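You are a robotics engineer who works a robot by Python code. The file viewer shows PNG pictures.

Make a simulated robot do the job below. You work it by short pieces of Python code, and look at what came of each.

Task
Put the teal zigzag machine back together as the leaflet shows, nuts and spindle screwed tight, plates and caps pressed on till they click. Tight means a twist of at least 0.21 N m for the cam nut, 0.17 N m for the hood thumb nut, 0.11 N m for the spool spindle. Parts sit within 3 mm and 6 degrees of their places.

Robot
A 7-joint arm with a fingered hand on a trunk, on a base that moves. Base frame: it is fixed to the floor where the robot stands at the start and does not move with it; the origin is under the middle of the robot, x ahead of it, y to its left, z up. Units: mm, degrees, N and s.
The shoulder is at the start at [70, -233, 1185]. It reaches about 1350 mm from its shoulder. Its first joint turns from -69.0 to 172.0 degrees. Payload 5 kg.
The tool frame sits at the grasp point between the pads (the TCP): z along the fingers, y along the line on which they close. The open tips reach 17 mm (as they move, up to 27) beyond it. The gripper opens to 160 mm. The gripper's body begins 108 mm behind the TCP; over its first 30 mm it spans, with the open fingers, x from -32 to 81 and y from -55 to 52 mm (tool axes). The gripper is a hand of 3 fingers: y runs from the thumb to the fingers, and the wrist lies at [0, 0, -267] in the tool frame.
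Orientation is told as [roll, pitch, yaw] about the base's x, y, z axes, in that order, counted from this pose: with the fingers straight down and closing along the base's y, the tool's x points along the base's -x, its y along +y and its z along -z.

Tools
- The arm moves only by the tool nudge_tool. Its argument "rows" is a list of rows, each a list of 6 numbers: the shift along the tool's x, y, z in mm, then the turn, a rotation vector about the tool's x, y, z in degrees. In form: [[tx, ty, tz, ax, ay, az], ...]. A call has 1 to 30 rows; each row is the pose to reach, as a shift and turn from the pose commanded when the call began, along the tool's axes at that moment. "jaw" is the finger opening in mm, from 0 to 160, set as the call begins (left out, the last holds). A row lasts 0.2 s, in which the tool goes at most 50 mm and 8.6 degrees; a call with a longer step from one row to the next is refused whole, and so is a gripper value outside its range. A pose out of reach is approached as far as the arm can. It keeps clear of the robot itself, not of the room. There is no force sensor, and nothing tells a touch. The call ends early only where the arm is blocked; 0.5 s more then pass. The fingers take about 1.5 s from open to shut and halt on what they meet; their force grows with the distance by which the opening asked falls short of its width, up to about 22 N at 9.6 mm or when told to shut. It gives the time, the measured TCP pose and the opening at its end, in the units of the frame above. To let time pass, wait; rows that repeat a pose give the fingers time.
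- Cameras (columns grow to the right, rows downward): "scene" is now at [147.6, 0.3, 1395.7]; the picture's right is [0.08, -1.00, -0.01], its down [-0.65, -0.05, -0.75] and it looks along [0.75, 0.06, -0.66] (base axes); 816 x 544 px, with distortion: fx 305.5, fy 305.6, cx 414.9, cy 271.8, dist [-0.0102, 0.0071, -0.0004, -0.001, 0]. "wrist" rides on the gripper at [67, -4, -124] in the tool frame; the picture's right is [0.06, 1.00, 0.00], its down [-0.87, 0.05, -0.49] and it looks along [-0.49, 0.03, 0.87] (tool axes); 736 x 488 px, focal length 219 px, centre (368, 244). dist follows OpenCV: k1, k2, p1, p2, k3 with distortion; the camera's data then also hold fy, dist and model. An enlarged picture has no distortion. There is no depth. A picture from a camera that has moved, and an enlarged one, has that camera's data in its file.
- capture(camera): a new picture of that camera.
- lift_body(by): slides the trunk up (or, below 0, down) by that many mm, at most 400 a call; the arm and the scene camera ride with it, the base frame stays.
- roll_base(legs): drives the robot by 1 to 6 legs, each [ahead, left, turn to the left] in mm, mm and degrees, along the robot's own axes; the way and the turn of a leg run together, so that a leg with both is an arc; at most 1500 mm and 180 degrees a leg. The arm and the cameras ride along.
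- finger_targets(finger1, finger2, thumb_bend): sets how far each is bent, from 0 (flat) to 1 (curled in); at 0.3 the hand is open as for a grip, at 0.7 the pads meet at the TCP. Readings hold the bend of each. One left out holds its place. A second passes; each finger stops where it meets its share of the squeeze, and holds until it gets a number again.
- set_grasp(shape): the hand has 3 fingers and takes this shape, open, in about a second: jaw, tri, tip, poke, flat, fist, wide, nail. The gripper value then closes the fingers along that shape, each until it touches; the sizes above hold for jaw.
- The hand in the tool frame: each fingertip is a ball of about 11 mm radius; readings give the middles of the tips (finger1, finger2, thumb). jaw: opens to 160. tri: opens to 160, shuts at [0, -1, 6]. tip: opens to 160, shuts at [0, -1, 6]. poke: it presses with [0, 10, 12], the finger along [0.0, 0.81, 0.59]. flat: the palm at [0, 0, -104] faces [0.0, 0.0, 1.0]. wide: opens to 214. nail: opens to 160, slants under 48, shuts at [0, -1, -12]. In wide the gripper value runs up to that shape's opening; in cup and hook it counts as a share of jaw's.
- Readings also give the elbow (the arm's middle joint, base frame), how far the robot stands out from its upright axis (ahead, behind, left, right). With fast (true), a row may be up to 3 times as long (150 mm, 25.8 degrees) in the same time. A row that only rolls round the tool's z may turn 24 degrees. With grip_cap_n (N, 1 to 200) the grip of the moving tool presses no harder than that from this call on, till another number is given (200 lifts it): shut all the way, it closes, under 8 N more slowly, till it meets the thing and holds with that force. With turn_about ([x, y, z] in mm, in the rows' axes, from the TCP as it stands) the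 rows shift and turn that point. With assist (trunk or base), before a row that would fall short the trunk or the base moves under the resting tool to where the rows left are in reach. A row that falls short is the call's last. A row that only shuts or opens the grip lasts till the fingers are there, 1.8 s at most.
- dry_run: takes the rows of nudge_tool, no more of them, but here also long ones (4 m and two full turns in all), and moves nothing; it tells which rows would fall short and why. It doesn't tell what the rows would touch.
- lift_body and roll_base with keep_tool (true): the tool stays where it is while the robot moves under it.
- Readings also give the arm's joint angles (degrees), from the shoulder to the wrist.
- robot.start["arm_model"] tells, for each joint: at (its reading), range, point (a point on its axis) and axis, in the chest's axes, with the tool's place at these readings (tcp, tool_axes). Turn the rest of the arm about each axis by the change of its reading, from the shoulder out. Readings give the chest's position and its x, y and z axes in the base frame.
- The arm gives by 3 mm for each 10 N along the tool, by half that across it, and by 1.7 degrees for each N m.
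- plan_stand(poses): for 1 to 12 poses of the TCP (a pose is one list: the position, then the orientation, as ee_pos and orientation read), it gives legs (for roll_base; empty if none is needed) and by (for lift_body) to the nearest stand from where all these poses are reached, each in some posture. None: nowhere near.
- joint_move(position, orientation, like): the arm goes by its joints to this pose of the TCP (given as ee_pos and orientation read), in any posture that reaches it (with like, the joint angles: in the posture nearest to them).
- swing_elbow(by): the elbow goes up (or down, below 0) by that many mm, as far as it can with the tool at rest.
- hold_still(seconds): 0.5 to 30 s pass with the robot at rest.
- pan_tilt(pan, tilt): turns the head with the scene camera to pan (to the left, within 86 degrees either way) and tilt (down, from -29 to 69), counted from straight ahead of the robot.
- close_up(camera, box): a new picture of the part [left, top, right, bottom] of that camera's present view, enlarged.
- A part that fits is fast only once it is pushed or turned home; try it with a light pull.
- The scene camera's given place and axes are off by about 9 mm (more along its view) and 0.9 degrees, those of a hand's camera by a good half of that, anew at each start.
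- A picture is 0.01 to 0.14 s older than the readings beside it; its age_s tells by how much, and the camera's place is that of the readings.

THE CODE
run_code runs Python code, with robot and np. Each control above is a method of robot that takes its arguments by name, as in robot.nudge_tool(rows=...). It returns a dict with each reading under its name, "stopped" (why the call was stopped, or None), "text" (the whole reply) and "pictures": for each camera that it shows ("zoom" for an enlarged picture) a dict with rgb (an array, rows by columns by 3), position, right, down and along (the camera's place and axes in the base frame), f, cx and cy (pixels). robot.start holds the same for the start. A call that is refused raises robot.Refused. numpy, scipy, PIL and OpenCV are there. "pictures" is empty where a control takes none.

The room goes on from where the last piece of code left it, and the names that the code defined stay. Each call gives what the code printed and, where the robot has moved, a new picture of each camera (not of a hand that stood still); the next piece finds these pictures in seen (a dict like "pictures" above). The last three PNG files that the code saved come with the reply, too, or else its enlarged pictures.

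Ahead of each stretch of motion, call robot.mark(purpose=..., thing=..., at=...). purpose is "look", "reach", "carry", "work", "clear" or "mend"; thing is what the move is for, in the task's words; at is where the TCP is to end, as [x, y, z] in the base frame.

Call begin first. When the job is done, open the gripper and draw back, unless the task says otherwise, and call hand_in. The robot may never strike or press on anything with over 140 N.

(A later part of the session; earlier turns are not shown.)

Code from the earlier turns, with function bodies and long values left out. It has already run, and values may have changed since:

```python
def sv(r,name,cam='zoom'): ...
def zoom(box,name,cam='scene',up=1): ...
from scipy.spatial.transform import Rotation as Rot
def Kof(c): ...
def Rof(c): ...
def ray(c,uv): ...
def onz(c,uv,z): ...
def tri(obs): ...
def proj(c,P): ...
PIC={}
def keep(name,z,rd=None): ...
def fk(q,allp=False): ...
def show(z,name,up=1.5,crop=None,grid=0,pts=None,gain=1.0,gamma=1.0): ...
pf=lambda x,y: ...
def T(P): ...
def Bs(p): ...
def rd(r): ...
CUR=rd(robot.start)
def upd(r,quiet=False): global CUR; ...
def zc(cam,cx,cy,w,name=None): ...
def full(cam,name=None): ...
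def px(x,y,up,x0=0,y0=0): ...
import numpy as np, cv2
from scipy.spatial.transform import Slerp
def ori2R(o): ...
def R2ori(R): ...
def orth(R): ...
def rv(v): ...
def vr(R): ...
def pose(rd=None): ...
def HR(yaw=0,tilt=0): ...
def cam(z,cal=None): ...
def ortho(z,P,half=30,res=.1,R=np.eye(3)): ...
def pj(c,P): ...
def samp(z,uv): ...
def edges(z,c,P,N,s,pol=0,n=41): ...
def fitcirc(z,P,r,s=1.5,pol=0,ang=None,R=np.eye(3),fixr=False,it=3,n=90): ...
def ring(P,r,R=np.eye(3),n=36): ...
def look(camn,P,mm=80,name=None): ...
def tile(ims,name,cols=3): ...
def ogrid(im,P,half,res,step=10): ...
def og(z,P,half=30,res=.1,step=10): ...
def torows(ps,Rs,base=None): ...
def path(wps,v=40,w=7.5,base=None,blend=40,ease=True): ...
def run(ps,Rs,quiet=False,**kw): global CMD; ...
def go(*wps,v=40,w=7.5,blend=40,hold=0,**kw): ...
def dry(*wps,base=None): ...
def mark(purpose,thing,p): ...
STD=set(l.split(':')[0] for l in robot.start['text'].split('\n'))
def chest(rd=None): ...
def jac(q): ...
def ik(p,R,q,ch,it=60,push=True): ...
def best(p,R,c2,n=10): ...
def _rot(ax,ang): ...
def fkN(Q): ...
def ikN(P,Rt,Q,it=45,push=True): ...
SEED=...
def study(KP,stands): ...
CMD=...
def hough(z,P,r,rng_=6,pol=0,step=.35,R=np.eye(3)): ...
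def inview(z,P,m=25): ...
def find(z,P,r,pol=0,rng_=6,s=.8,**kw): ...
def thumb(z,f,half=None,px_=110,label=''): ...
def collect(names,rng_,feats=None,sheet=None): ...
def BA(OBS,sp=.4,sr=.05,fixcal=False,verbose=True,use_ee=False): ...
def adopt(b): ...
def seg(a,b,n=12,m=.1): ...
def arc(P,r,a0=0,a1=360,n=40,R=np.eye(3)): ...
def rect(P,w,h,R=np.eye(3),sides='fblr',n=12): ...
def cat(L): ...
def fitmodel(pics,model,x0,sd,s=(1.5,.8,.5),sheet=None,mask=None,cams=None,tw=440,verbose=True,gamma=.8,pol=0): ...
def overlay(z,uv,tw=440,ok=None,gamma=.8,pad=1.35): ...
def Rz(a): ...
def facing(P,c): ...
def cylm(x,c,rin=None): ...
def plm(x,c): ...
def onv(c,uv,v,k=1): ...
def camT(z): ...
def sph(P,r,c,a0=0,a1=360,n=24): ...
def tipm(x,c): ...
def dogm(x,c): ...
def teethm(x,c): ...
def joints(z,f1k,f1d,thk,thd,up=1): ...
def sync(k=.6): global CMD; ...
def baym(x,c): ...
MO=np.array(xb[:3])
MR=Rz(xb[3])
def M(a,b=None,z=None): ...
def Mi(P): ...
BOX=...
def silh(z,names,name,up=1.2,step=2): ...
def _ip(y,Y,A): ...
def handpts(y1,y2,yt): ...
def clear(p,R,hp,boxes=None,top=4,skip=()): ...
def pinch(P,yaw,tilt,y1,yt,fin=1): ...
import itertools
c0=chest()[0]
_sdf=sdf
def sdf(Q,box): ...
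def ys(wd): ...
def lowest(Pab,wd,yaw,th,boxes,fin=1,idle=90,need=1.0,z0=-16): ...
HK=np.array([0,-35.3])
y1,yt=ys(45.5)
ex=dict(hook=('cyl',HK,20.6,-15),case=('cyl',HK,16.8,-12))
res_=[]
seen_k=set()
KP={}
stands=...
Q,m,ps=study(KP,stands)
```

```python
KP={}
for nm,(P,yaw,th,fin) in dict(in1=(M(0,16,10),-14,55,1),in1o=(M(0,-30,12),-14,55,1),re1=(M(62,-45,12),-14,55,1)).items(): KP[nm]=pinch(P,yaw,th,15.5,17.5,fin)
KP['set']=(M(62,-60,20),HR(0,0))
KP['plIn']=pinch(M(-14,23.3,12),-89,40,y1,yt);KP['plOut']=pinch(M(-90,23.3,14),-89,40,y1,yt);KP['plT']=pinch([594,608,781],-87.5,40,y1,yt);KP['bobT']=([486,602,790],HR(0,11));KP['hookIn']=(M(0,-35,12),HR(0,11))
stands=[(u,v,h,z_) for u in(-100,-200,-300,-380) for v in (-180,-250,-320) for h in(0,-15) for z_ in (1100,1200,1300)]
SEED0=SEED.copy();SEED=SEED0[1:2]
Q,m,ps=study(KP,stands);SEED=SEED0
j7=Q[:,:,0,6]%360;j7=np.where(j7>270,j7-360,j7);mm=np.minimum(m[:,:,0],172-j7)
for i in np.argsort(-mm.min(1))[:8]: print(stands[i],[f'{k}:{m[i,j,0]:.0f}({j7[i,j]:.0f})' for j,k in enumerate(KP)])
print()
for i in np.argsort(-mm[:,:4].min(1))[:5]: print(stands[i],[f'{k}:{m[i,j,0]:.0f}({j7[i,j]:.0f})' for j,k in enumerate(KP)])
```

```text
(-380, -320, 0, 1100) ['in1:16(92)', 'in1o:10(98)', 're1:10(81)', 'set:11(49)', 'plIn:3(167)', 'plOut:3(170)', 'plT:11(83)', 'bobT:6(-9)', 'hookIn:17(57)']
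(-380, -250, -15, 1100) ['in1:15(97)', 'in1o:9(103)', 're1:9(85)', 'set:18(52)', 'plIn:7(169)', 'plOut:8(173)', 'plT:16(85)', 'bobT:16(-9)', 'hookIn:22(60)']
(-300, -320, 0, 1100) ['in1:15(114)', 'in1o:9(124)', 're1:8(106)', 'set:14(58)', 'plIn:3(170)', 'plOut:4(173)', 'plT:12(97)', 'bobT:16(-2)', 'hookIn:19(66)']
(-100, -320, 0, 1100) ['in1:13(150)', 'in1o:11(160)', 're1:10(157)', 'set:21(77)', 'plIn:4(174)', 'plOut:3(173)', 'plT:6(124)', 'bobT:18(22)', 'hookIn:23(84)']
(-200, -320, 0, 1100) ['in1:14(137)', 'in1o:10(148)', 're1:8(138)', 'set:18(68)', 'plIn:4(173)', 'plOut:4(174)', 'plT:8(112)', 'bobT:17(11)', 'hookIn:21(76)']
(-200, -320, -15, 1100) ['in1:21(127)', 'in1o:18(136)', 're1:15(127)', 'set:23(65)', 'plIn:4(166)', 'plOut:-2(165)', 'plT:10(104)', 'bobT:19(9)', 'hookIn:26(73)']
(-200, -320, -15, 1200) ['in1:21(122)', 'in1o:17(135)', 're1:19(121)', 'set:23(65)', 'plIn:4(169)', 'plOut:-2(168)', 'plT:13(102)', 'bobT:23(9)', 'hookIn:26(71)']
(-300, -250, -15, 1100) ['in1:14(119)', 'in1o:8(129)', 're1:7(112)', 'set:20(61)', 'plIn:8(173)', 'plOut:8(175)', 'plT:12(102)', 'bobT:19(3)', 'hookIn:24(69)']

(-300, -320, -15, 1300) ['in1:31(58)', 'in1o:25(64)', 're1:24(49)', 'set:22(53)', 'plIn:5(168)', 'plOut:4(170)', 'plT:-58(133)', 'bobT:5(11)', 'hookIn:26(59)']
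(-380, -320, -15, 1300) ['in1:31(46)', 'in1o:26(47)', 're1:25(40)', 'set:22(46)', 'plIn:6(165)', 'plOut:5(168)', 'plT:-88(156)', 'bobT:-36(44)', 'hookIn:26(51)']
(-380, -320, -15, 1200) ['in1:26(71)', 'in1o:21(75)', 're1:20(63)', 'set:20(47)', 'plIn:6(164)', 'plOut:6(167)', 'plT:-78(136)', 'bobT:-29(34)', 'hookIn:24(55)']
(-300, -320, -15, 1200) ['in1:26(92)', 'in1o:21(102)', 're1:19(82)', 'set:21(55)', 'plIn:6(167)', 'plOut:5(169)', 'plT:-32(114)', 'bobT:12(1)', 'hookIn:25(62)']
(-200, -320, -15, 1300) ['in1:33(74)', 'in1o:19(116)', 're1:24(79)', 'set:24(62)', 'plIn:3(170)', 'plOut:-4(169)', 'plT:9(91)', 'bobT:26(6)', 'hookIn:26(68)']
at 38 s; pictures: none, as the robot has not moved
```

```python
for yaw in (-14,-19,-24):
  for th in (54,58,62):
    o=[]
    for idle in (90,112):
        hp=handpts(15.5,idle,17.5);p,R=pinch(M(0,23,10.8),yaw,th,15.5,17.5,1);o.append(clear(p,R,hp,skip=('f1tip','thtip'),top=3,boxes={k:v for k,v in BOX.items() if k!='foot'}))
    print(yaw,th,*o)
hp=handpts(15.5,100,17.5)
for b0,z_ in ((-50,14),(-30,13),(-10,13),(5,13),(15,13),(23,13)):
    p,R=pinch(M(0,b0,z_),-19,57,15.5,17.5,1);print(b0,clear(p,R,hp,top=5))
c2=(np.array([-168,-342,1280.]),chest()[1])
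for P,yaw in ((M(0,23,11),-19),(M(0,-25,14),-19),(M(62,-62,12),0)):
    p,R=pinch(P,yaw,57,15.5,17.5,1);q,e,m,ps=ik(p,R,[105,0,-130,125,-65,-40,130],c2);print(q.round(),e.round(),m.round(),ps[3].round(),ps[5].round())
```

```text
-14 54 [(-2.2, 'f2p', 'head'), (2.8, 'thd', 'stR'), (4.3, 'thm', 'stR')] [(-0.6, 'f2p', 'head'), (2.8, 'thd', 'stR'), (4.3, 'thm', 'stR')]
-14 58 [(1.3, 'f2p', 'head'), (2.2, 'thd', 'stR'), (3.2, 'thm', 'stR')] [(2.2, 'thd', 'stR'), (3.0, 'f2p', 'head'), (3.2, 'thm', 'stR')]
-14 62 [(1.3, 'thd', 'stR'), (2.0, 'thm', 'stR'), (3.8, 'f2p', 'head')] [(1.3, 'thd', 'stR'), (2.0, 'thm', 'stR'), (4.9, 'f1d', 'stL')]
-19 54 [(0.1, 'f2p', 'head'), (3.4, 'thd', 'stR'), (5.3, 'thm', 'stR')] [(1.3, 'f2p', 'head'), (3.4, 'thd', 'stR'), (5.3, 'thm', 'stR')]
-19 58 [(2.9, 'f2p', 'head'), (2.9, 'thd', 'stR'), (4.3, 'thm', 'stR')] [(2.9, 'thd', 'stR'), (4.3, 'thm', 'stR'), (4.6, 'f2p', 'head')]
-19 62 [(2.1, 'thd', 'stR'), (3.2, 'thm', 'stR'), (5.0, 'f1d', 'stL')] [(2.1, 'thd', 'stR'), (3.2, 'thm', 'stR'), (5.0, 'f1d', 'stL')]
-24 54 [(1.9, 'f2p', 'head'), (4.0, 'thd', 'nR'), (5.6, 'f1d', 'stL')] [(3.1, 'f2p', 'head'), (4.0, 'thd', 'nR'), (5.6, 'f1d', 'stL')]
-24 58 [(3.7, 'thd', 'nR'), (5.2, 'f2p', 'head'), (5.5, 'f1d', 'stL')] [(3.7, 'thd', 'nR'), (5.5, 'f1d', 'stL'), (5.9, 'thm', 'stR')]
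-24 62 [(3.1, 'thd', 'stR'), (4.4, 'cam', 'bedL'), (5.0, 'thm', 'stR')] [(3.1, 'thd', 'stR'), (4.4, 'cam', 'bedL'), (5.0, 'thm', 'stR')]
-50 [(4.6, 'thd', 'bedF'), (6.1, 'thm', 'bedF'), (8.5, 'thtip', 'bedF'), (16.0, 'f1d', 'bedL'), (17.1, 'f1tip', 'lL')]
-30 [(7.5, 'thm', 'bedF'), (8.8, 'thd', 'bedF'), (14.7, 'f2m', 'head'), (14.7, 'thtip', 'lR'), (15.2, 'f1d', 'bedL')]
-10 [(6.6, 'f1tip', 'nL'), (7.8, 'f1d', 'stL'), (10.3, 'f2m', 'head'), (11.2, 'f2p', 'head'), (11.5, 'thtip', 'nR')]
5 [(-1.5, 'f1tip', 'foot'), (1.4, 'f1d', 'foot'), (4.7, 'thtip', 'foot'), (6.1, 'thd', 'stR'), (7.0, 'f2p', 'head')]
15 [(-1.6, 'f1tip', 'foot'), (-1.3, 'thtip', 'foot'), (1.2, 'f1d', 'foot'), (1.5, 'thd', 'foot'), (4.7, 'f2p', 'head')]
23 [(-1.7, 'thtip', 'foot'), (-1.6, 'f1tip', 'foot'), (-1.0, 'thd', 'foot'), (1.2, 'f1d', 'foot'), (2.9, 'f2p', 'head')]
[ 100.   17. -133.  113.  -76.  -59.  148.] 0.0 8.0 [ 194.  267. 1351.] [-85. 267. 986.]
[ 104.    9. -141.  119.  -80.  -56.  165.] 0.0 4.0 [ 125.  274. 1386.] [-84. 219. 989.]
[  78.   57. -114.  129.    3.  -66.   35.] 0.0 15.0 [ 512.   48. 1195.] [ 53. 176. 987.]
at 38 s; pictures: none, as the robot has not moved
```

```python
mark('carry','feed dog',pose()[0])
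r=upd(robot.roll_base(legs=[[-170,180,0]],keep_tool=True)); print(chest()[0], [l for l in r['text'].split('\n') if l.split(':')[0] not in STD])
sync(1.0)
g=M(70,-66,18.2+0.6)
mark('carry','feed dog',g)
r=go((g+[0,0,14],HR(4,0)),v=25); sync()
W10=full('wrist','w10')
z=look('wrist',pose()[0]+[0,0,-10],70,'w10_a');z2=look('scene',pose()[0]+[0,0,-10],70,'s10_a');tile([z['rgb'],z2['rgb']],'a.png')
```

```text
t 43.1 stop None T [ 48.31 388.84 898.8 ] ori [0.2, 0.1, 31.2] w 12.3 tips [[14.5, 14.3, 5.8], [-14.6, 14.1, 5.5], [0.4, -19.2, 4.9]] q [111.9, 38.3, -125.2, 106.8, -64.9, 10.2, 65.7] elb [ 359.84  141.77 1436.3 ]
[-197.28 -352.73 1281.4 ] []
t 44.5 stop None T [ 43.61 396.08 853.1 ] ori [-0.2, -0.2, 35.3] w 11.1 tips [[14.5, 14.3, 5.8], [-14.6, 14.1, 5.5], [0.4, -19.2, 4.9]] q [108.2, 36.9, -125.9, 104.7, -62.8, 7.4, 61.2] elb [ 348.68  159.32 1405.6 ]
  err [-0.35  0.08 -1.06] [ 0.21 -0.19 -0.3 ]
at 45 s; pictures: scene, wrist, a.png
```

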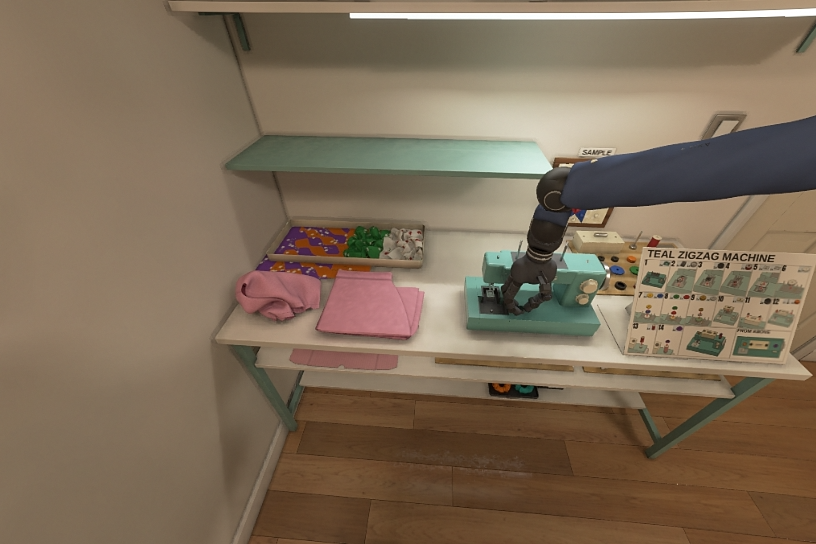

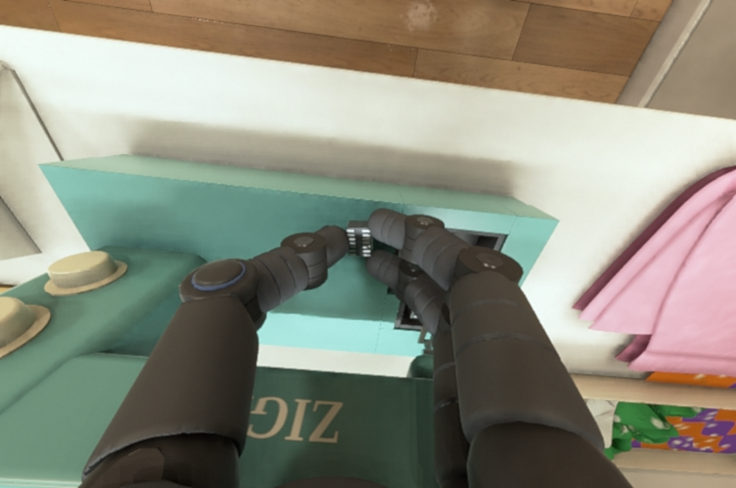

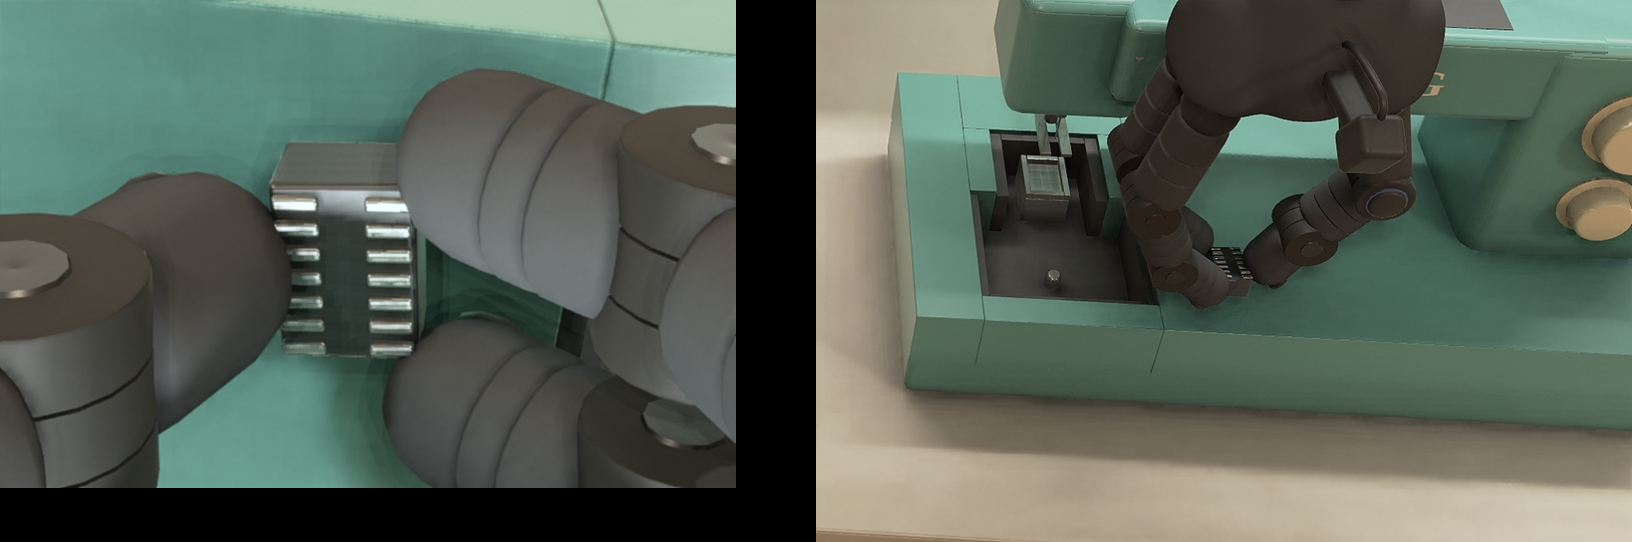

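```python
look('scene',M(0,5,-5),70,'s10_bay')
g=CMD[0].copy();g[2]=840.6
r=go((g,None),v=8)
mark('clear','feed dog',g+[0,0,6])
r=run([g,g+[0,0,3],g+[0,0,6]],[CMD[1]]*3,jaw=30)
z=look('wrist',g+[0,0,-10],70,'w11_a');z2=look('scene',g+[0,0,-10],70,'s11_a');tile([z['rgb'],z2['rgb']],'a.png');W11=full('wrist','w11');print(CUR['bend'])
```

```text
t 45.4 stop None T [ 44.04 396.4  841.4 ] ori [-0.2, -0.2, 35.3] w 11.2 tips [[14.5, 14.3, 5.8], [-14.6, 14.1, 5.5], [0.4, -19.2, 4.9]] q [107.5, 36.5, -126.6, 104.3, -61.8, 6.8, 61.1] elb [ 345.55  166.06 1401.8 ]
  err [0.29 0.35 0.8 ] [ 0.09 -0.07 -0.12]
t 47.5 stop None T [ 43.19 397.51 848.1 ] ori [-0.2, -0.2, 35.3] w 30.9 tips [[14.8, 26.8, 6.2], [-14.9, 24.9, 6.1], [0.4, -27.8, 5.6]] q [107.9, 36.7, -126.4, 104.5, -62.2, 7.1, 61.2] elb [ 347.56  163.41 1404.4 ]
  err [-0.55  1.46  1.5 ] [ 0.09 -0.07 -0.12]
[0.63, 0.63, 0.62]
at 47 s; pictures: scene, wrist, a.png
```

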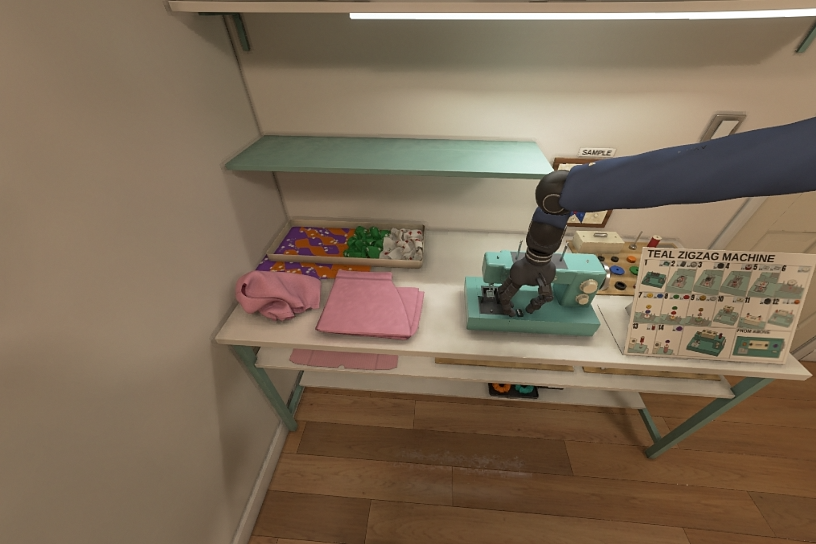

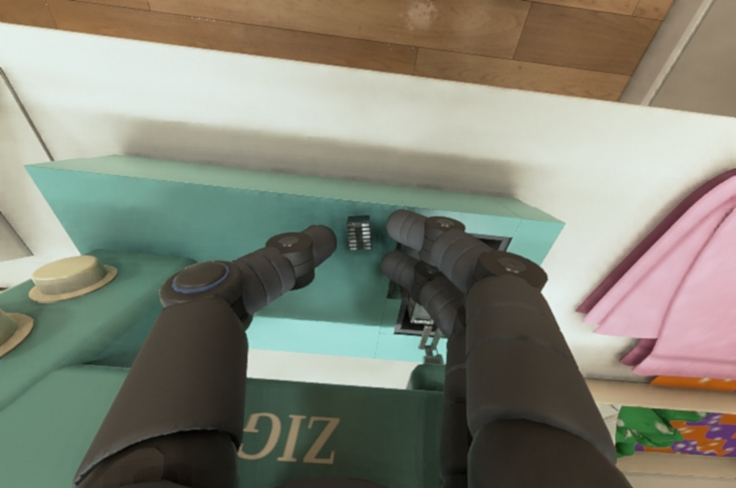

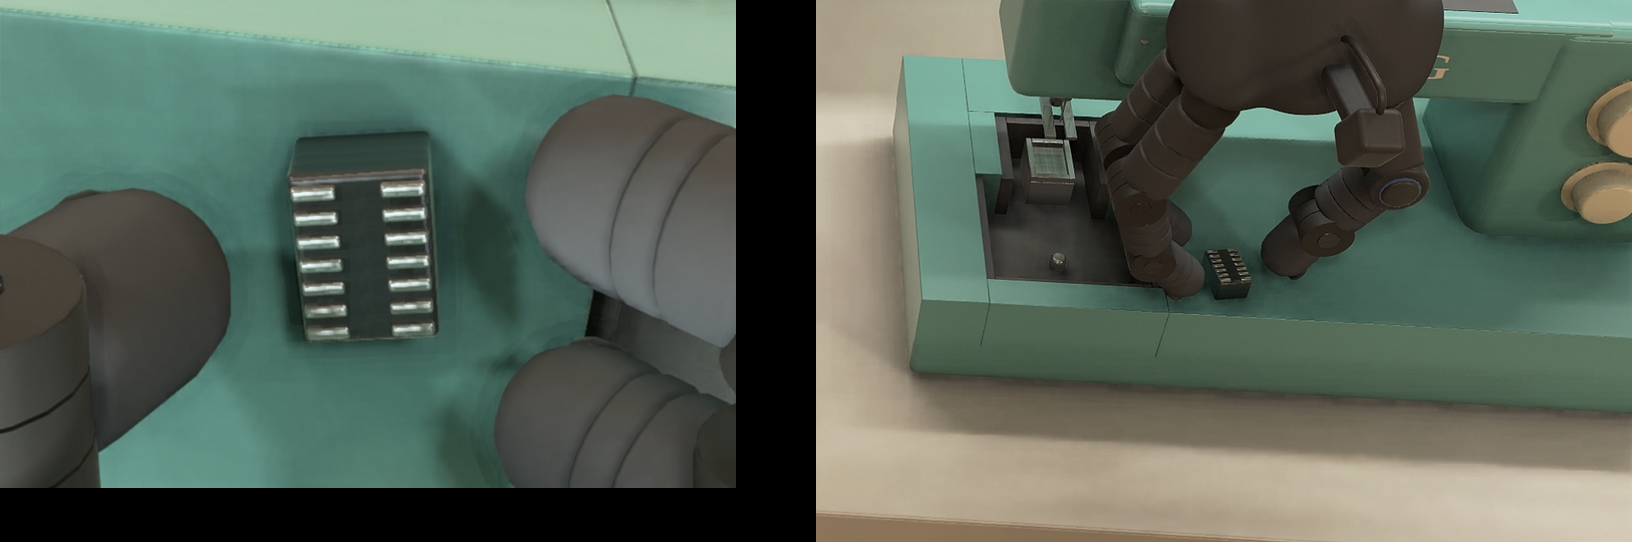

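```python
def teeth(z,P,yaw,R=None,thr=.5):
    "centroids of the bright teeth in a rectified view"
    R=Rz(yaw) if R is None else R;res=.05;im=ortho(z,P,14,res,R).astype(float).mean(2);n=im.shape[0]
    g=(np.arange(n)-(n-1)/2)*res;return im,g
ims=[]
for n,P,yw in (('w6_a',[537.3,604.6,780.3],2.3),('w5_a',[537.3,604.6,780.3],2.3),('w11_a',[43.7,396,833.7],9),('s11_a',[43.7,396,833.7],9)):
    im=ortho(PIC[n],P,15,.075,Rz(yw)).copy();im=(255*(im/255.)**.7).astype(np.uint8)
    for k in range(-12,13,4):
        X=int(round(k/.075+199.5));cv2.line(im,(X,0),(X,10),(255,255,0),1);cv2.line(im,(0,X),(10,X),(255,255,0),1)
    cv2.drawMarker(im,(200,200),(255,0,255),0,14,1);ims.append(im)
tile(ims,'a.png',cols=4)
mark('reach','feed dog',pose()[0])
r=upd(robot.finger_targets(finger1=.63,finger2=.3,thumb_bend=.655));print(CUR['bend'])
```

```text
t 48.7 stop None T [ 43.28 397.45 848.  ] ori [-0.2, -0.2, 35.3] w 34.3 tips [[15.1, 25.2, 6.5], [-15.0, 47.1, 10.6], [-0.5, -22.3, 4.6]] q [107.9, 36.7, -126.4, 104.5, -62.2, 7.1, 61.2] elb [ 344.17  163.62 1405.3 ]
[0.63, 0.51, 0.65]
at 49 s; pictures: scene, wrist, a.png
```

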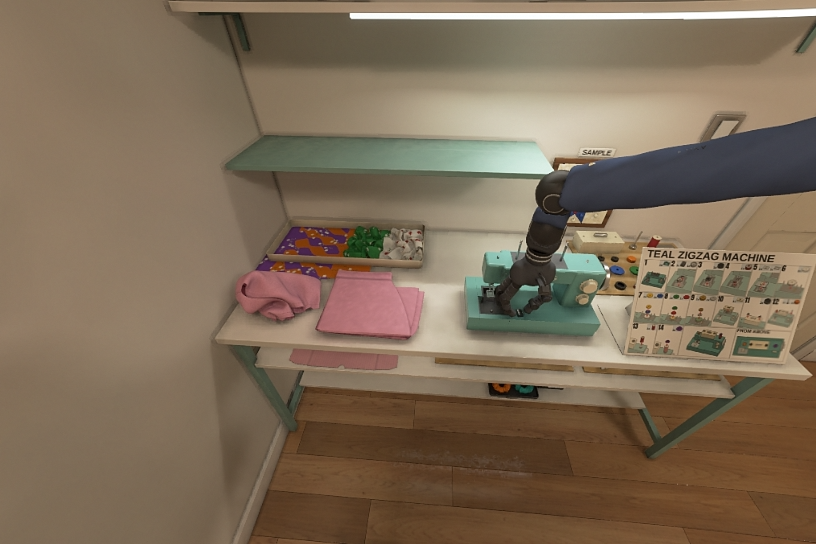

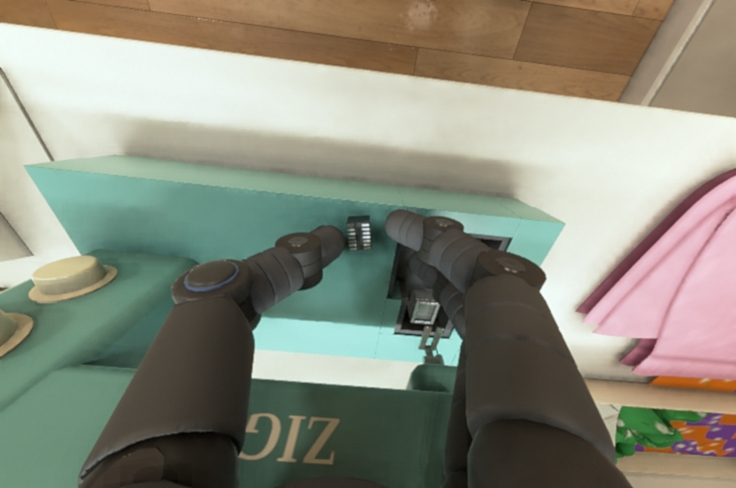

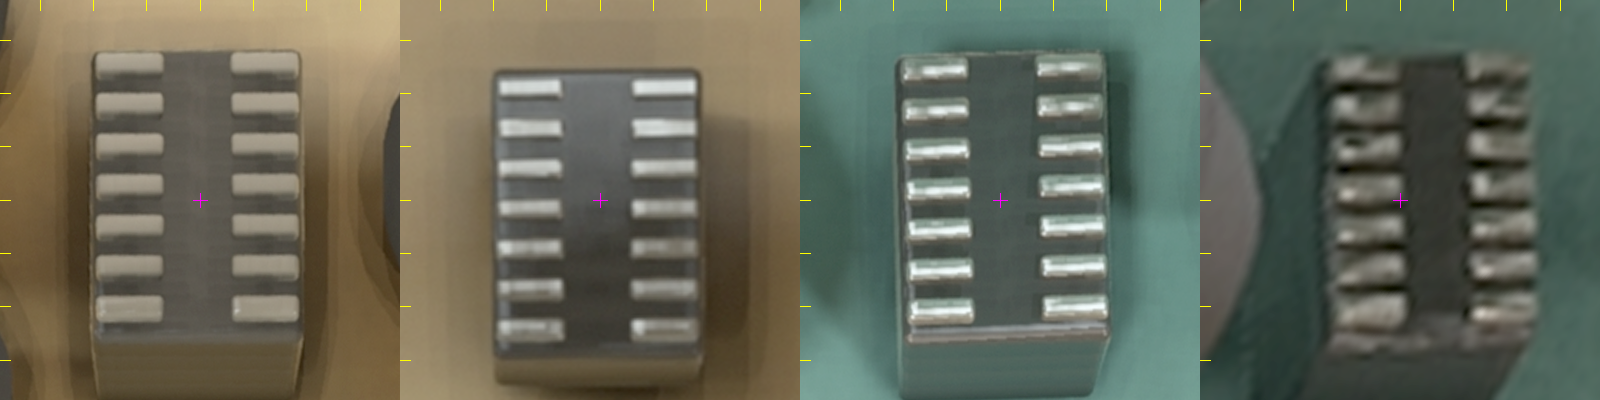

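```python
r=robot.capture(camera='wrist');print({k:v for k,v in r.items() if k not in('pictures',)})
z=look('wrist',M(0,22,-5),80,'w12_bay');show(z,'a.png',up=1.4,gamma=.7)
z=look('wrist',M(70,-66,10),70,'w12_a');z=look('scene',M(0,0,0),70,'s12_bay');show(z,'b.png',up=1.4,gamma=.7)
```

```text
{'stopped': None, 'text': 'taken', 'taken': ''}
at 49 s; pictures: a.png, b.png
```

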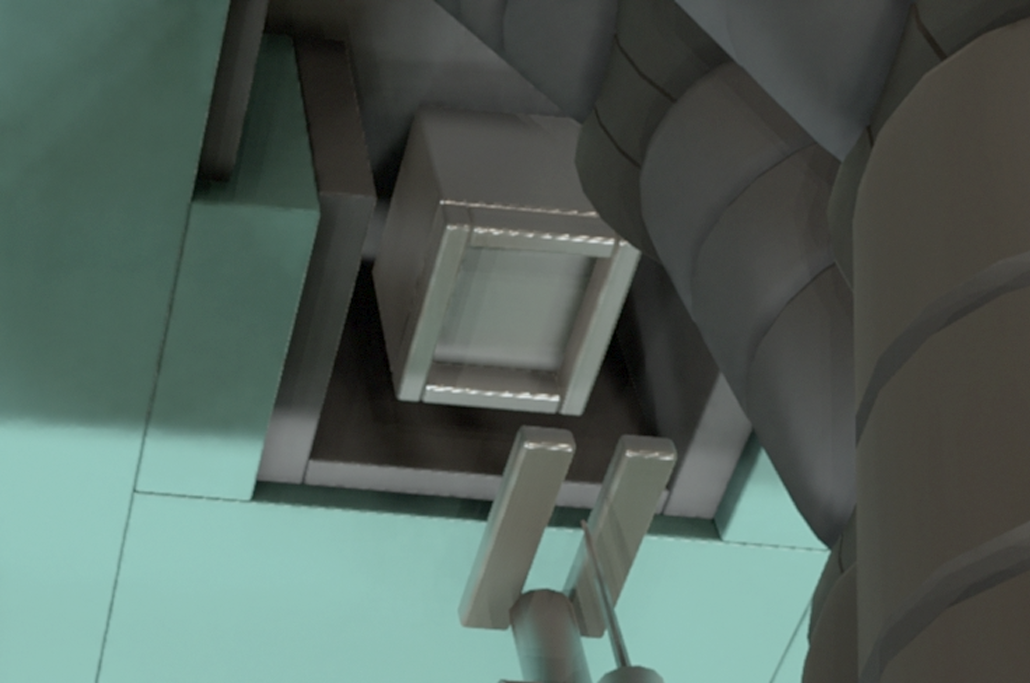

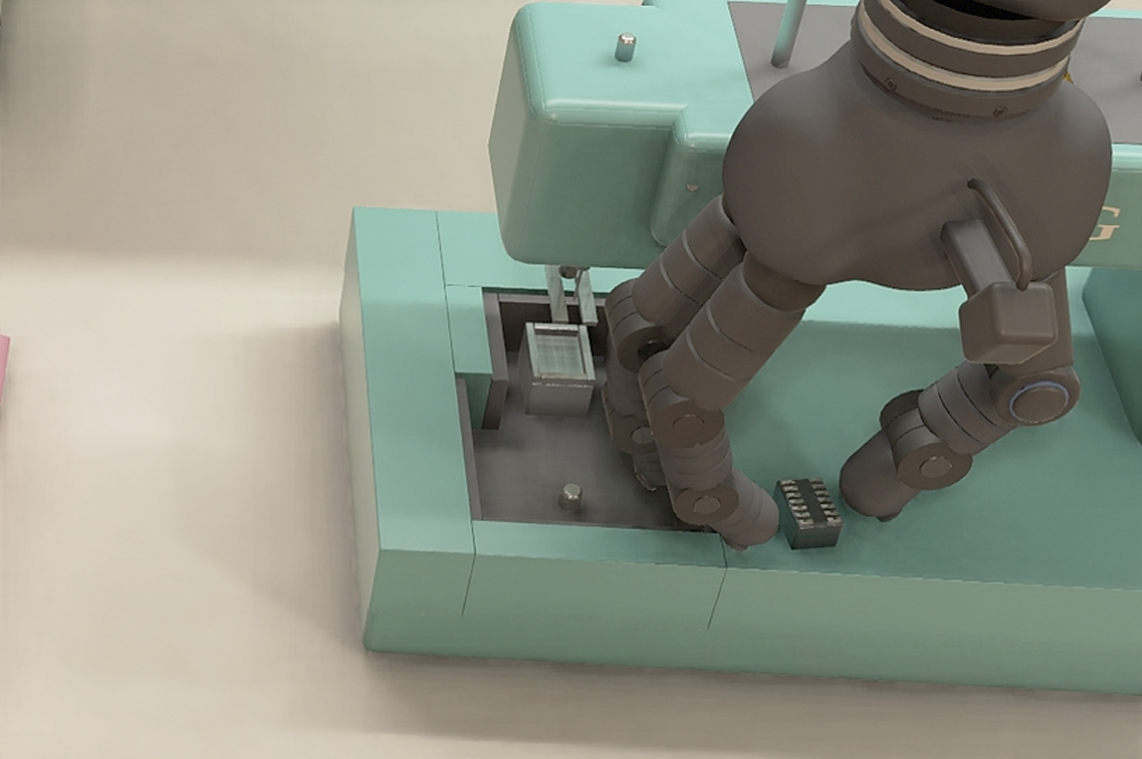

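```python
def sockm(x,c):
    # 0 half wide,1 half narrow,2 back,3 zledge,4 ledge inner,5 sock b,6 zwall,7 outer w,8 outer l,9 inner w,10 inner l,11 yaw; then per picture shifts
    k=c['k'];o=MO+x[12+3*k:15+3*k];R=Rz(x[11]);Q=lambda a,b,z=0:o+R@[a,b,z];L=[]
    for s in c['sides']:
        L+=[seg(Q(s*x[0],0),Q(s*x[1],0),6),seg(Q(s*x[1],0),Q(s*x[1],c.get('bm',44)),12),seg(Q(s*x[4],0,x[3]),Q(s*x[4],c.get('bm',42),x[3]),12),seg(Q(s*x[4],0,x[3]),Q(s*x[1],0,x[3]),4,.25),seg(Q(s*x[0],3),Q(s*x[0],c.get('bm',44)),8)]
    if 'bm' not in c: L+=[seg(Q(-x[1],x[2]),Q(-12,x[2]),6),seg(Q(x[1],x[2]),Q(12,x[2]),6),seg(Q(x[1],x[2]),Q(x[0],x[2]),5),seg(Q(-x[1],x[2]),Q(-x[0],x[2]),5)]
    L+=rect(Q(0,x[5],x[6]),x[7],x[8],R,'flr' if 'bm' in c else 'flrb',8)+rect(Q(0,x[5],x[6]),x[9],x[10],R,'flr',8)
    return L
ps_=['s1_bay','s2_bay','s10_bay','w12_bay'];cs=[cam(PIC[n]) for n in ps_]
for k,c in enumerate(cs): c['k']=k;c['sides']=(-1,1)
cs[0]['bm']=25;cs[3]['sides']=(1,)
# rough start for the shifts from the socket's front right top corner
print(Mi(onz(cs[3],px(446,226,1.4),MO[2]-9.3)),Mi(onz(cs[3],px(397,398,1.4),MO[2]-9.3)),Mi(onz(cs[3],px(582,414,1.4),MO[2]-9.3)),Mi(onz(cs[3],px(319,210,1.4),MO[2])),Mi(onz(cs[3],px(253,499,1.4),MO[2])))
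cc=cam(PIC['s12_bay']);print(Mi(onz(cc,px(455,372,1.4),MO[2])),Mi(onz(cc,px(482,288,1.4),MO[2])))
```

```text
[10.    9.35 -9.3 ] [ 9.87 37.66 -9.3 ] [-12.81  37.59  -9.3 ] [27.3   0.02  0.  ] [26.79 46.33  0.  ]
[-41.85   0.32   0.  ] [-27.9   45.98   0.  ]
at 49 s; pictures: none, as the robot has not moved
```

```python
x0=np.r_[42.45,28.45,46.4,-3.2,22.3,23.4,-9.3,23,28.4,17.2,23,1.0, 0,0,0, 0,0,0, .5,0,0, -1.3,0,0]
sd=np.r_[1,1,1,1,1,1,1,1,1,1,1,.5, [.7]*12]
sh=[];xs=fitmodel(ps_,sockm,x0,sd,s=(1,.7,.5),cams=cs,sheet=sh,tw=560);tile(sh,'a.png',cols=2)
```

```text
fit [42.77 28.5  46.61 -3.05 22.02 23.42 -9.33 22.97 29.09 17.16 23.1   0.95  0.18 -0.12  0.18 -0.22  0.32 -0.45  0.28  0.02  0.47 -1.66  0.6  -0.54] inl ['124/129', '155/161', '151/161', '100/118']
at 49 s; pictures: a.png
```

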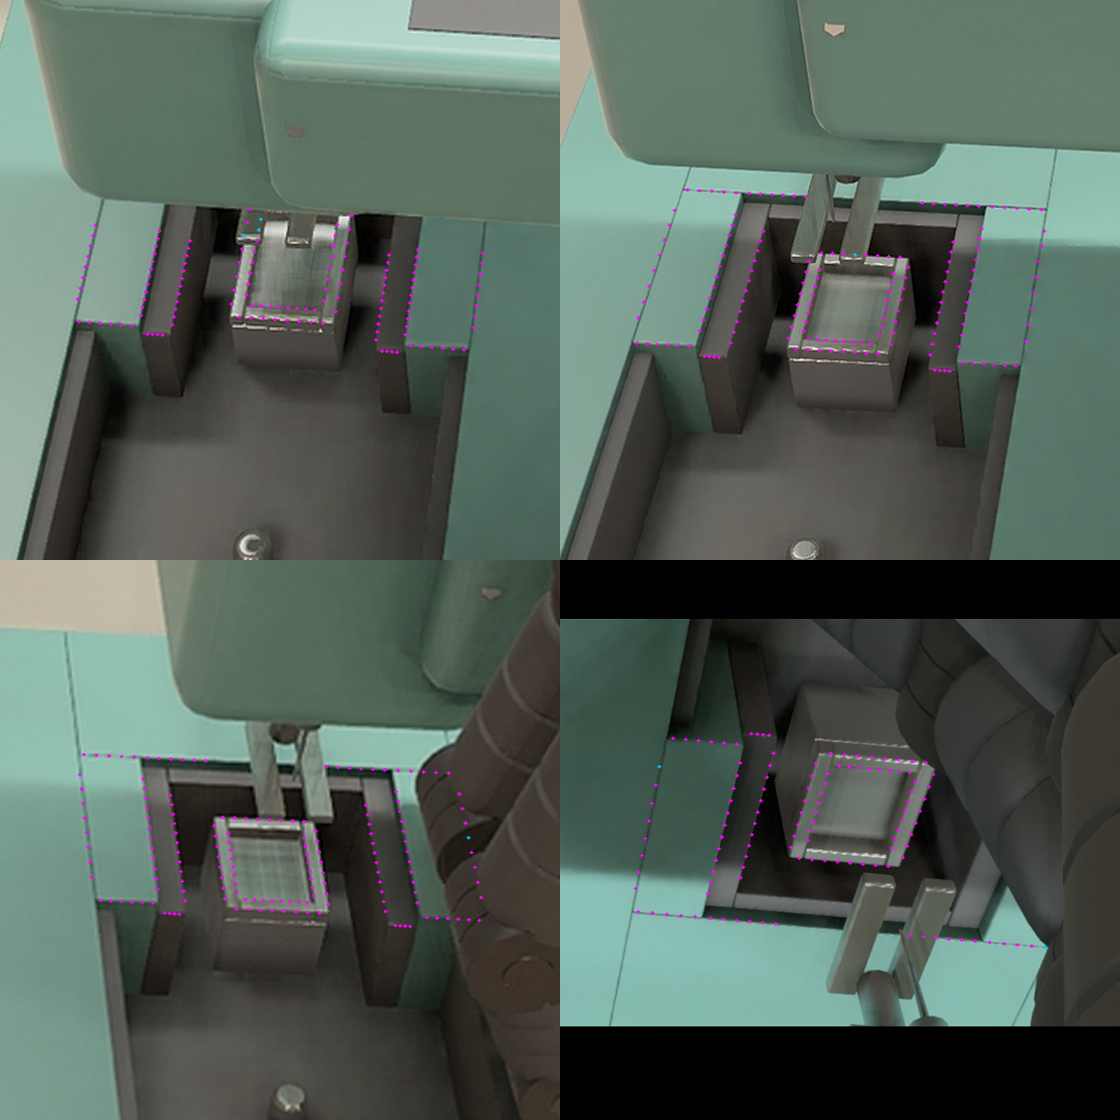

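```python
DOG=np.array([43.8,396.6,832.5]);DY=10.3
def pinchpath(P0,P1,R0_,R1,m,n):
    sl=Slerp([0,1],Rot.from_matrix([R0_,R1]));s=np.arange(1,n+1)/n;s=s*s*(3-2*s)*.5+s*.5
    Rs=list(sl(s).as_matrix());return [P0+(P1-P0)*t-R@m for t,R in zip(s,Rs)],Rs
p1,R1=pinch(DOG+[0,0,16],DY-20,57,15.5,17.5,1);mP=R1.T@(DOG+[0,0,16]-p1);print(mP)
ps,Rs=pinchpath(CMD[0]+CMD[1]@mP,DOG+[0,0,16],CMD[1],R1,mP,11)
dg=Mi(DOG);ex=dict(dog=([dg[0]-9,dg[1]-12,0],[dg[0]+9,dg[1]+12,12],0))
for p,R in list(zip(ps,Rs))[::2]: print([clear(p,R,handpts(25,y2,22),{**BOX,**ex},top=2) for y2 in (55,90)])
r=robot.dry_run(rows=torows(ps,Rs));print(r['text'])
pi_,Ri_=pinch(M(0,23.4,10.8),-19,57,15.5,17.5,1);po,_=pinch(M(0,-25,14),-19,57,15.5,17.5,1)
ps2,Rs2=path([(po,Ri_),(pi_,Ri_)],base=(p1,R1));print(robot.dry_run(rows=torows(ps+ps2,Rs+Rs2))['text'])
```

```text
[ 7.71 -0.55  5.37]
[[(4.3, 'thtip', 'dog'), (6.6, 'f1tip', 'dog')], [(4.3, 'thtip', 'dog'), (6.6, 'f1tip', 'dog')]]
[[(5.8, 'thtip', 'dog'), (7.5, 'f1tip', 'dog')], [(5.8, 'thtip', 'dog'), (7.5, 'f1tip', 'dog')]]
[[(7.1, 'thtip', 'dog'), (9.0, 'f1tip', 'dog')], [(7.1, 'thtip', 'dog'), (9.0, 'f1tip', 'dog')]]
[[(7.6, 'thtip', 'dog'), (10.8, 'f1tip', 'dog')], [(6.8, 'f2tip', 'head'), (7.6, 'thtip', 'dog')]]
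[[(7.4, 'thtip', 'dog'), (10.2, 'thd', 'dog')], [(-0.8, 'f2tip', 'head'), (4.2, 'f2d', 'head')]]
[[(6.9, 'thtip', 'dog'), (9.1, 'thd', 'dog')], [(-1.1, 'f2tip', 'head'), (1.9, 'f2d', 'arm')]]
every row is in reach
fingertips at the last pose, as now bent (base frame): [[352.0, 195.0, 854.0], [371.0, 210.0, 882.0], [369.0, 149.0, 848.0]]
every row is in reach
fingertips at the last pose, as now bent (base frame): [[393.0, 303.0, 837.0], [414.0, 315.0, 865.0], [402.0, 255.0, 832.0]]
at 49 s; pictures: scene, wrist
```

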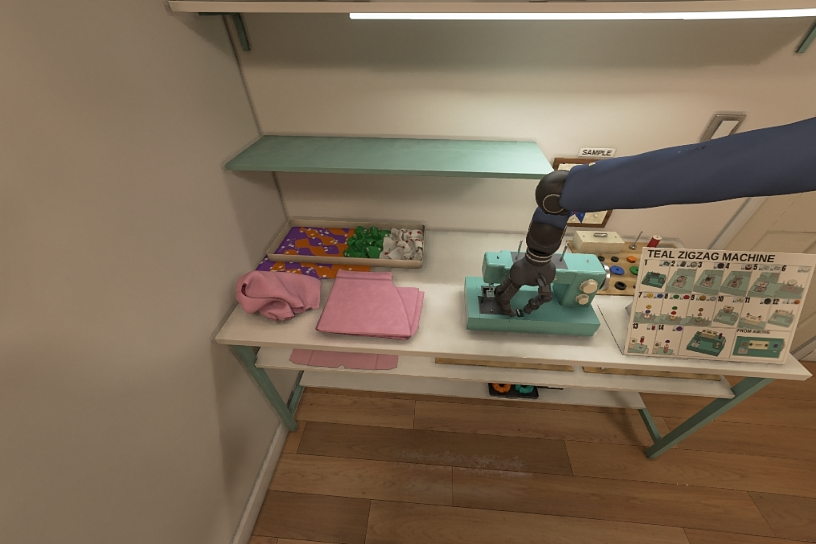

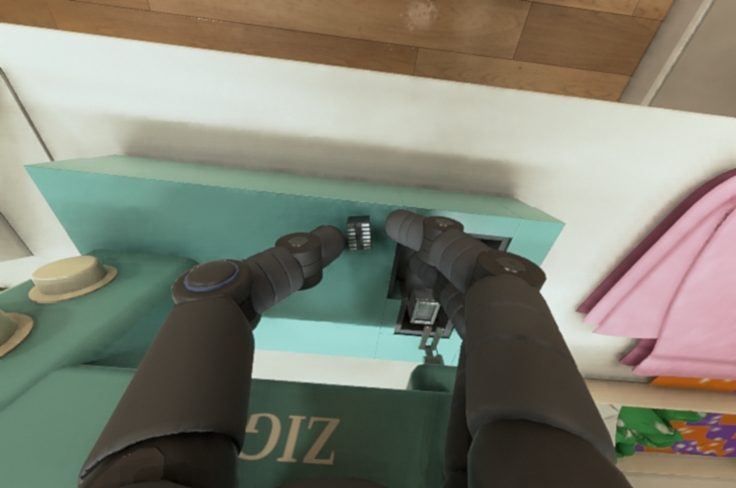

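```python
p1,R1=pinch(DOG+[0,0,10],DY-20,57,15.5,17.5,1)
P0=CMD[0]+CMD[1]@mP
ps,Rs=pinchpath(P0,DOG+[0,0,10],CMD[1],R1,mP,12)
ps=[p+[0,0,4*np.sin(np.pi*(i+1)/12)] for i,p in enumerate(ps)]
print([clear(p,R,handpts(25,60,22),{**BOX,**ex},top=1) for p,R in zip(ps,Rs)])
mark('reach','feed dog',ps[-1])
r=run(ps,Rs);print(CUR['bend']);sync()
W13=full('wrist','w13')
z=look('wrist',DOG,70,'w13_a');z2=look('scene',DOG,70,'s13_a');tile([z['rgb'],z2['rgb']],'a.png')
look('wrist',M(0,22,-5),80,'w13_bay');
```

```text
[[(4.7, 'thtip', 'dog')], [(5.8, 'thtip', 'dog')], [(6.7, 'thtip', 'dog')], [(7.4, 'thtip', 'dog')], [(7.9, 'thtip', 'dog')], [(8.0, 'thtip', 'dog')], [(7.7, 'thtip', 'dog')], [(7.1, 'thtip', 'dog')], [(6.2, 'thtip', 'dog')], [(5.2, 'thtip', 'dog')], [(4.1, 'thtip', 'dog')], [(3.2, 'thtip', 'dog')]]
t 51.6 stop None T [ 47.46 395.47 853.  ] ori [34.3, -48.7, -16.6] w 34.3 tips [[15.1, 25.2, 6.5], [-15.1, 88.9, 7.5], [-0.5, -22.3, 4.6]] q [93.8, 48.7, -126.5, 128.2, -31.4, -72.6, 82.0] elb [ 435.57  103.99 1286.  ]
  err [ 0.81 -0.2   1.58] [-0.09 -0.02  0.22]
[0.63, 0.31, 0.65]
at 52 s; pictures: scene, wrist, a.png
```

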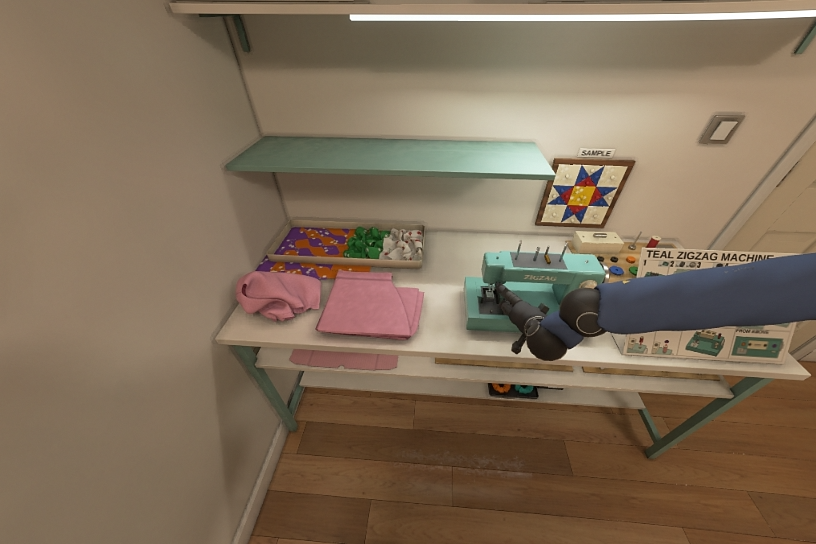

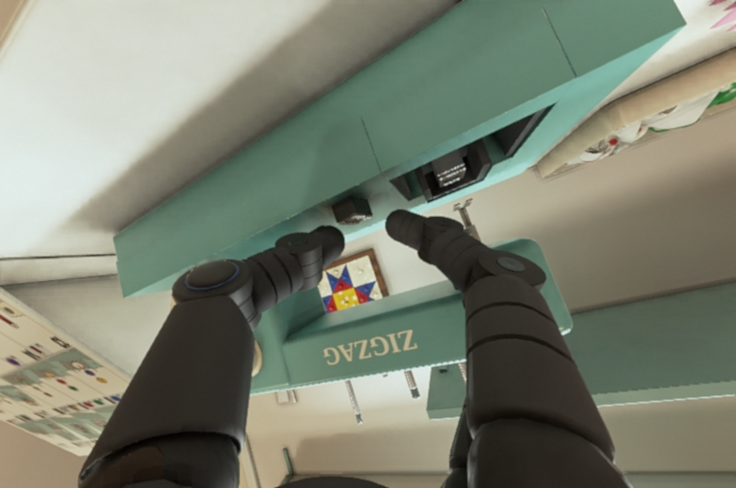

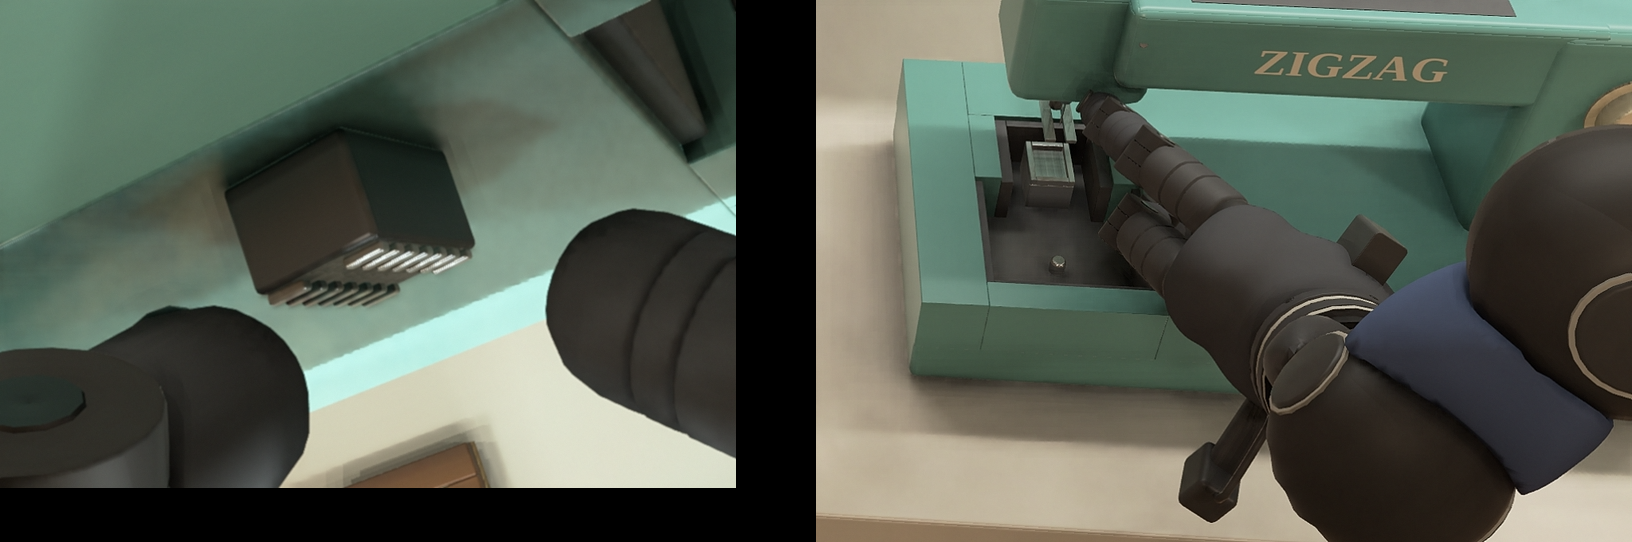

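```python
src8=r'''
def medges():
    E=[];add=lambda a,b,d=4:E.append(seg(a,b,max(2,int(np.linalg.norm(np.subtract(a,b))/d)),.08))
    add((-74.9,-86.6,0),(120,-86.6,0),7);add((-74.9,-86.6,0),(-74.9,90,0),7);add((-42.6,-71.4,0),(42.6,-71.4,0));add((-42.6,46.6,0),(42.6,46.6,0))
    for s in(-1,1):
        add((s*42.6,-86.6,0),(s*42.6,46.6,0));add((s*42.6,0,0),(s*28.5,0,0),2.5);add((s*28.5,0,0),(s*28.5,46.6,0),3);add((s*22.1,0,-3.05),(s*22.1,42,-3.05),3)
        add((s*22.1,0,-3.05),(s*28.5,0,-3.05),2);add((s*22.1,0,-3.05),(s*22.1,0,-29),3);add((s*28.5,0,-3.05),(s*28.5,0,-29),3);add((s*42.6,-86.6,0),(s*42.6,-86.6,-28),4)
        add((s*11.5,8.9,-9.3),(s*11.5,37.9,-9.3),3);add((s*8.55,11.9,-9.3),(s*8.55,35,-9.3),3);add((s*11.5,8.9,-9.3),(s*11.5,8.9,-29),3)
    add((-11.5,8.9,-9.3),(11.5,8.9,-9.3),2.5);add((-11.5,37.9,-9.3),(11.5,37.9,-9.3),2.5)
    return cat(E)
ME=medges()
def vis(Q,cp,boxes,sph_=None):
    "Q, cp in the machine frame"
    d=Q-cp;ok=np.ones(len(Q),bool)
    for bx in boxes.values():
        if bx[0]=='cyl':
            t=np.linspace(.3,.985,60)[:,None,None];ok&=(sdf((cp+t*d).reshape(-1,3),bx).reshape(60,-1)>-.3).all(0);continue
        lo=np.array(bx[0])+.5;hi=np.array(bx[1])-.5;t0=(lo-cp)/(d+1e-9);t1=(hi-cp)/(d+1e-9)
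        a=np.minimum(t0,t1).max(1);b=np.maximum(t0,t1).min(1);ok&=~((a<b)&(a<1)&(b>0))
    if sph_ is not None:
        for s in sph_:
            if np.linalg.norm(s[:3]-cp)<s[3]+8: continue
            t=np.clip(d@(s[:3]-cp)/(d*d).sum(1),0,1);ok&=np.linalg.norm(cp+t[:,None]*d-s[:3],axis=1)>s[3]+1
    return ok
def handsph(rd):
    tp=rd['fingertips'];S,Lb=handpts(tp[0][1],tp[1][1],-tp[2][1]);p,R=pose(rd);return np.c_[Mi(p+S[:,:3]@R.T),S[:,3]]
def regM(pics,extra=None,s=(2.5,1.3,.7,.5),sheet=None,x0=np.zeros(6),st=2.,sr=.12,tw=500,E=None,piv=(0,10,0),verbose=True):
    "shift and turn (machine axes, about piv) by which the machine appears off in pictures taken from one pose"
    Z=[PIC[p] if isinstance(p,str) else p for p in pics];C=[cam(z) for z in Z];P,Tn=E or ME;piv=np.array(piv,float)
    for z,c in zip(Z,C):
        ok=vis(P,Mi(c['position']),{**BOX,**(extra or {})},handsph(z['rd']));uv=pj(c,M(P));h,w=z['rgb'].shape[:2]
        ok&=(uv[:,0]>5)&(uv[:,0]<w-5)&(uv[:,1]>5)&(uv[:,1]<h-5)&((M(P)-c['position'])@c['along']>20);c['ok']=ok
    def mod(x,c):
        R=rv(x[3:]);return [(M((P[c['ok']]-piv)@R.T+piv+x[:3]),Tn[c['ok']]@MR.T)]
    return fitmodel(Z,mod,x0,[st]*3+[sr]*3,s=s,cams=C,sheet=sheet,tw=tw,verbose=verbose)
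def boxedges(P,R,d,c,n=8,m=.15,skip=()):
    "edges of a box (top centre P, sizes d) that the camera sees"
    if 'be' not in c:
        cp=R.T@(c['position']-P)+[0,0,d[2]/2];f=[(k,s) for k in range(3) for s in(-1,1) if s*cp[k]>d[k]/2];be=[]
        for k in range(3):
            i,j=[a for a in range(3) if a!=k]
            for si in(-1,1):
                for sj in(-1,1):
                    nv=((i,si) in f)+((j,sj) in f)
                    if nv==1 or (nv==2 and 'inner' not in skip):
                        if 'topback' in skip and nv==1 and j==2 and sj==1 and (2,1) in f: continue
                        be.append((k,i,si,j,sj))
        c['be']=be
    L=[]
    for k,i,si,j,sj in c['be']:
        a=np.zeros(3);a[i]=si*d[i]/2;a[j]=sj*d[j]/2;b=a.copy();a[k]=-d[k]/2;b[k]=d[k]/2;o=np.array(P)-R[:,2]*d[2]/2
        L.append(seg(o+R@a,o+R@b,n,m))
    return L
'''
open('lib8.py','w').write(src8); exec(src8)
BOX.update(ped=([-11.5,8.9,-31],[11.5,37.9,-9.3],0),stL=([-45,0,-40],[-28.5,50,0],0),stR=([28.5,0,-40],[45,50,0],0),nL=([-29,0,-40],[-22.1,47,-3.05],0),nR=([22.1,0,-40],[29,47,-3.05],0))
sh=[];dg=Mi(DOG);ex=dict(dog=([dg[0]-11,dg[1]-13,0],[dg[0]+11,dg[1]+13,13],0))
x13=regM(['w13_bay','w13'],ex,s=(3.5,2,1,.6),sheet=sh,st=3,tw=600)
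x12=regM(['w12_bay','w11'],ex,st=3);x9=regM(['w9','w9_bay'],st=3);x10=regM(['w10'],st=3);xs13=regM(['s13_a']);xs11=regM(['s11_a'])
tile(sh,'a.png')
```

```text
fit [-1.07  1.34  1.57  0.12 -0.25 -0.07] inl ['186/230', '245/324']
fit [-1.77  0.88 -0.98  0.34 -0.25 -0.02] inl ['105/132', '121/141']
fit [-0.32  1.51  0.26  0.19 -0.04  0.14] inl ['83/90', '8/10']
fit [ 0.11  1.9  -1.36  0.11  0.    0.01] inl ['103/117']
fit [ 0.06 -0.22  0.64 -0.04 -0.08 -0.12] inl ['254/261']
fit [ 0.41  0.75 -0.35  0.04 -0.17 -0.12] inl ['249/256']
at 52 s; pictures: a.png
```

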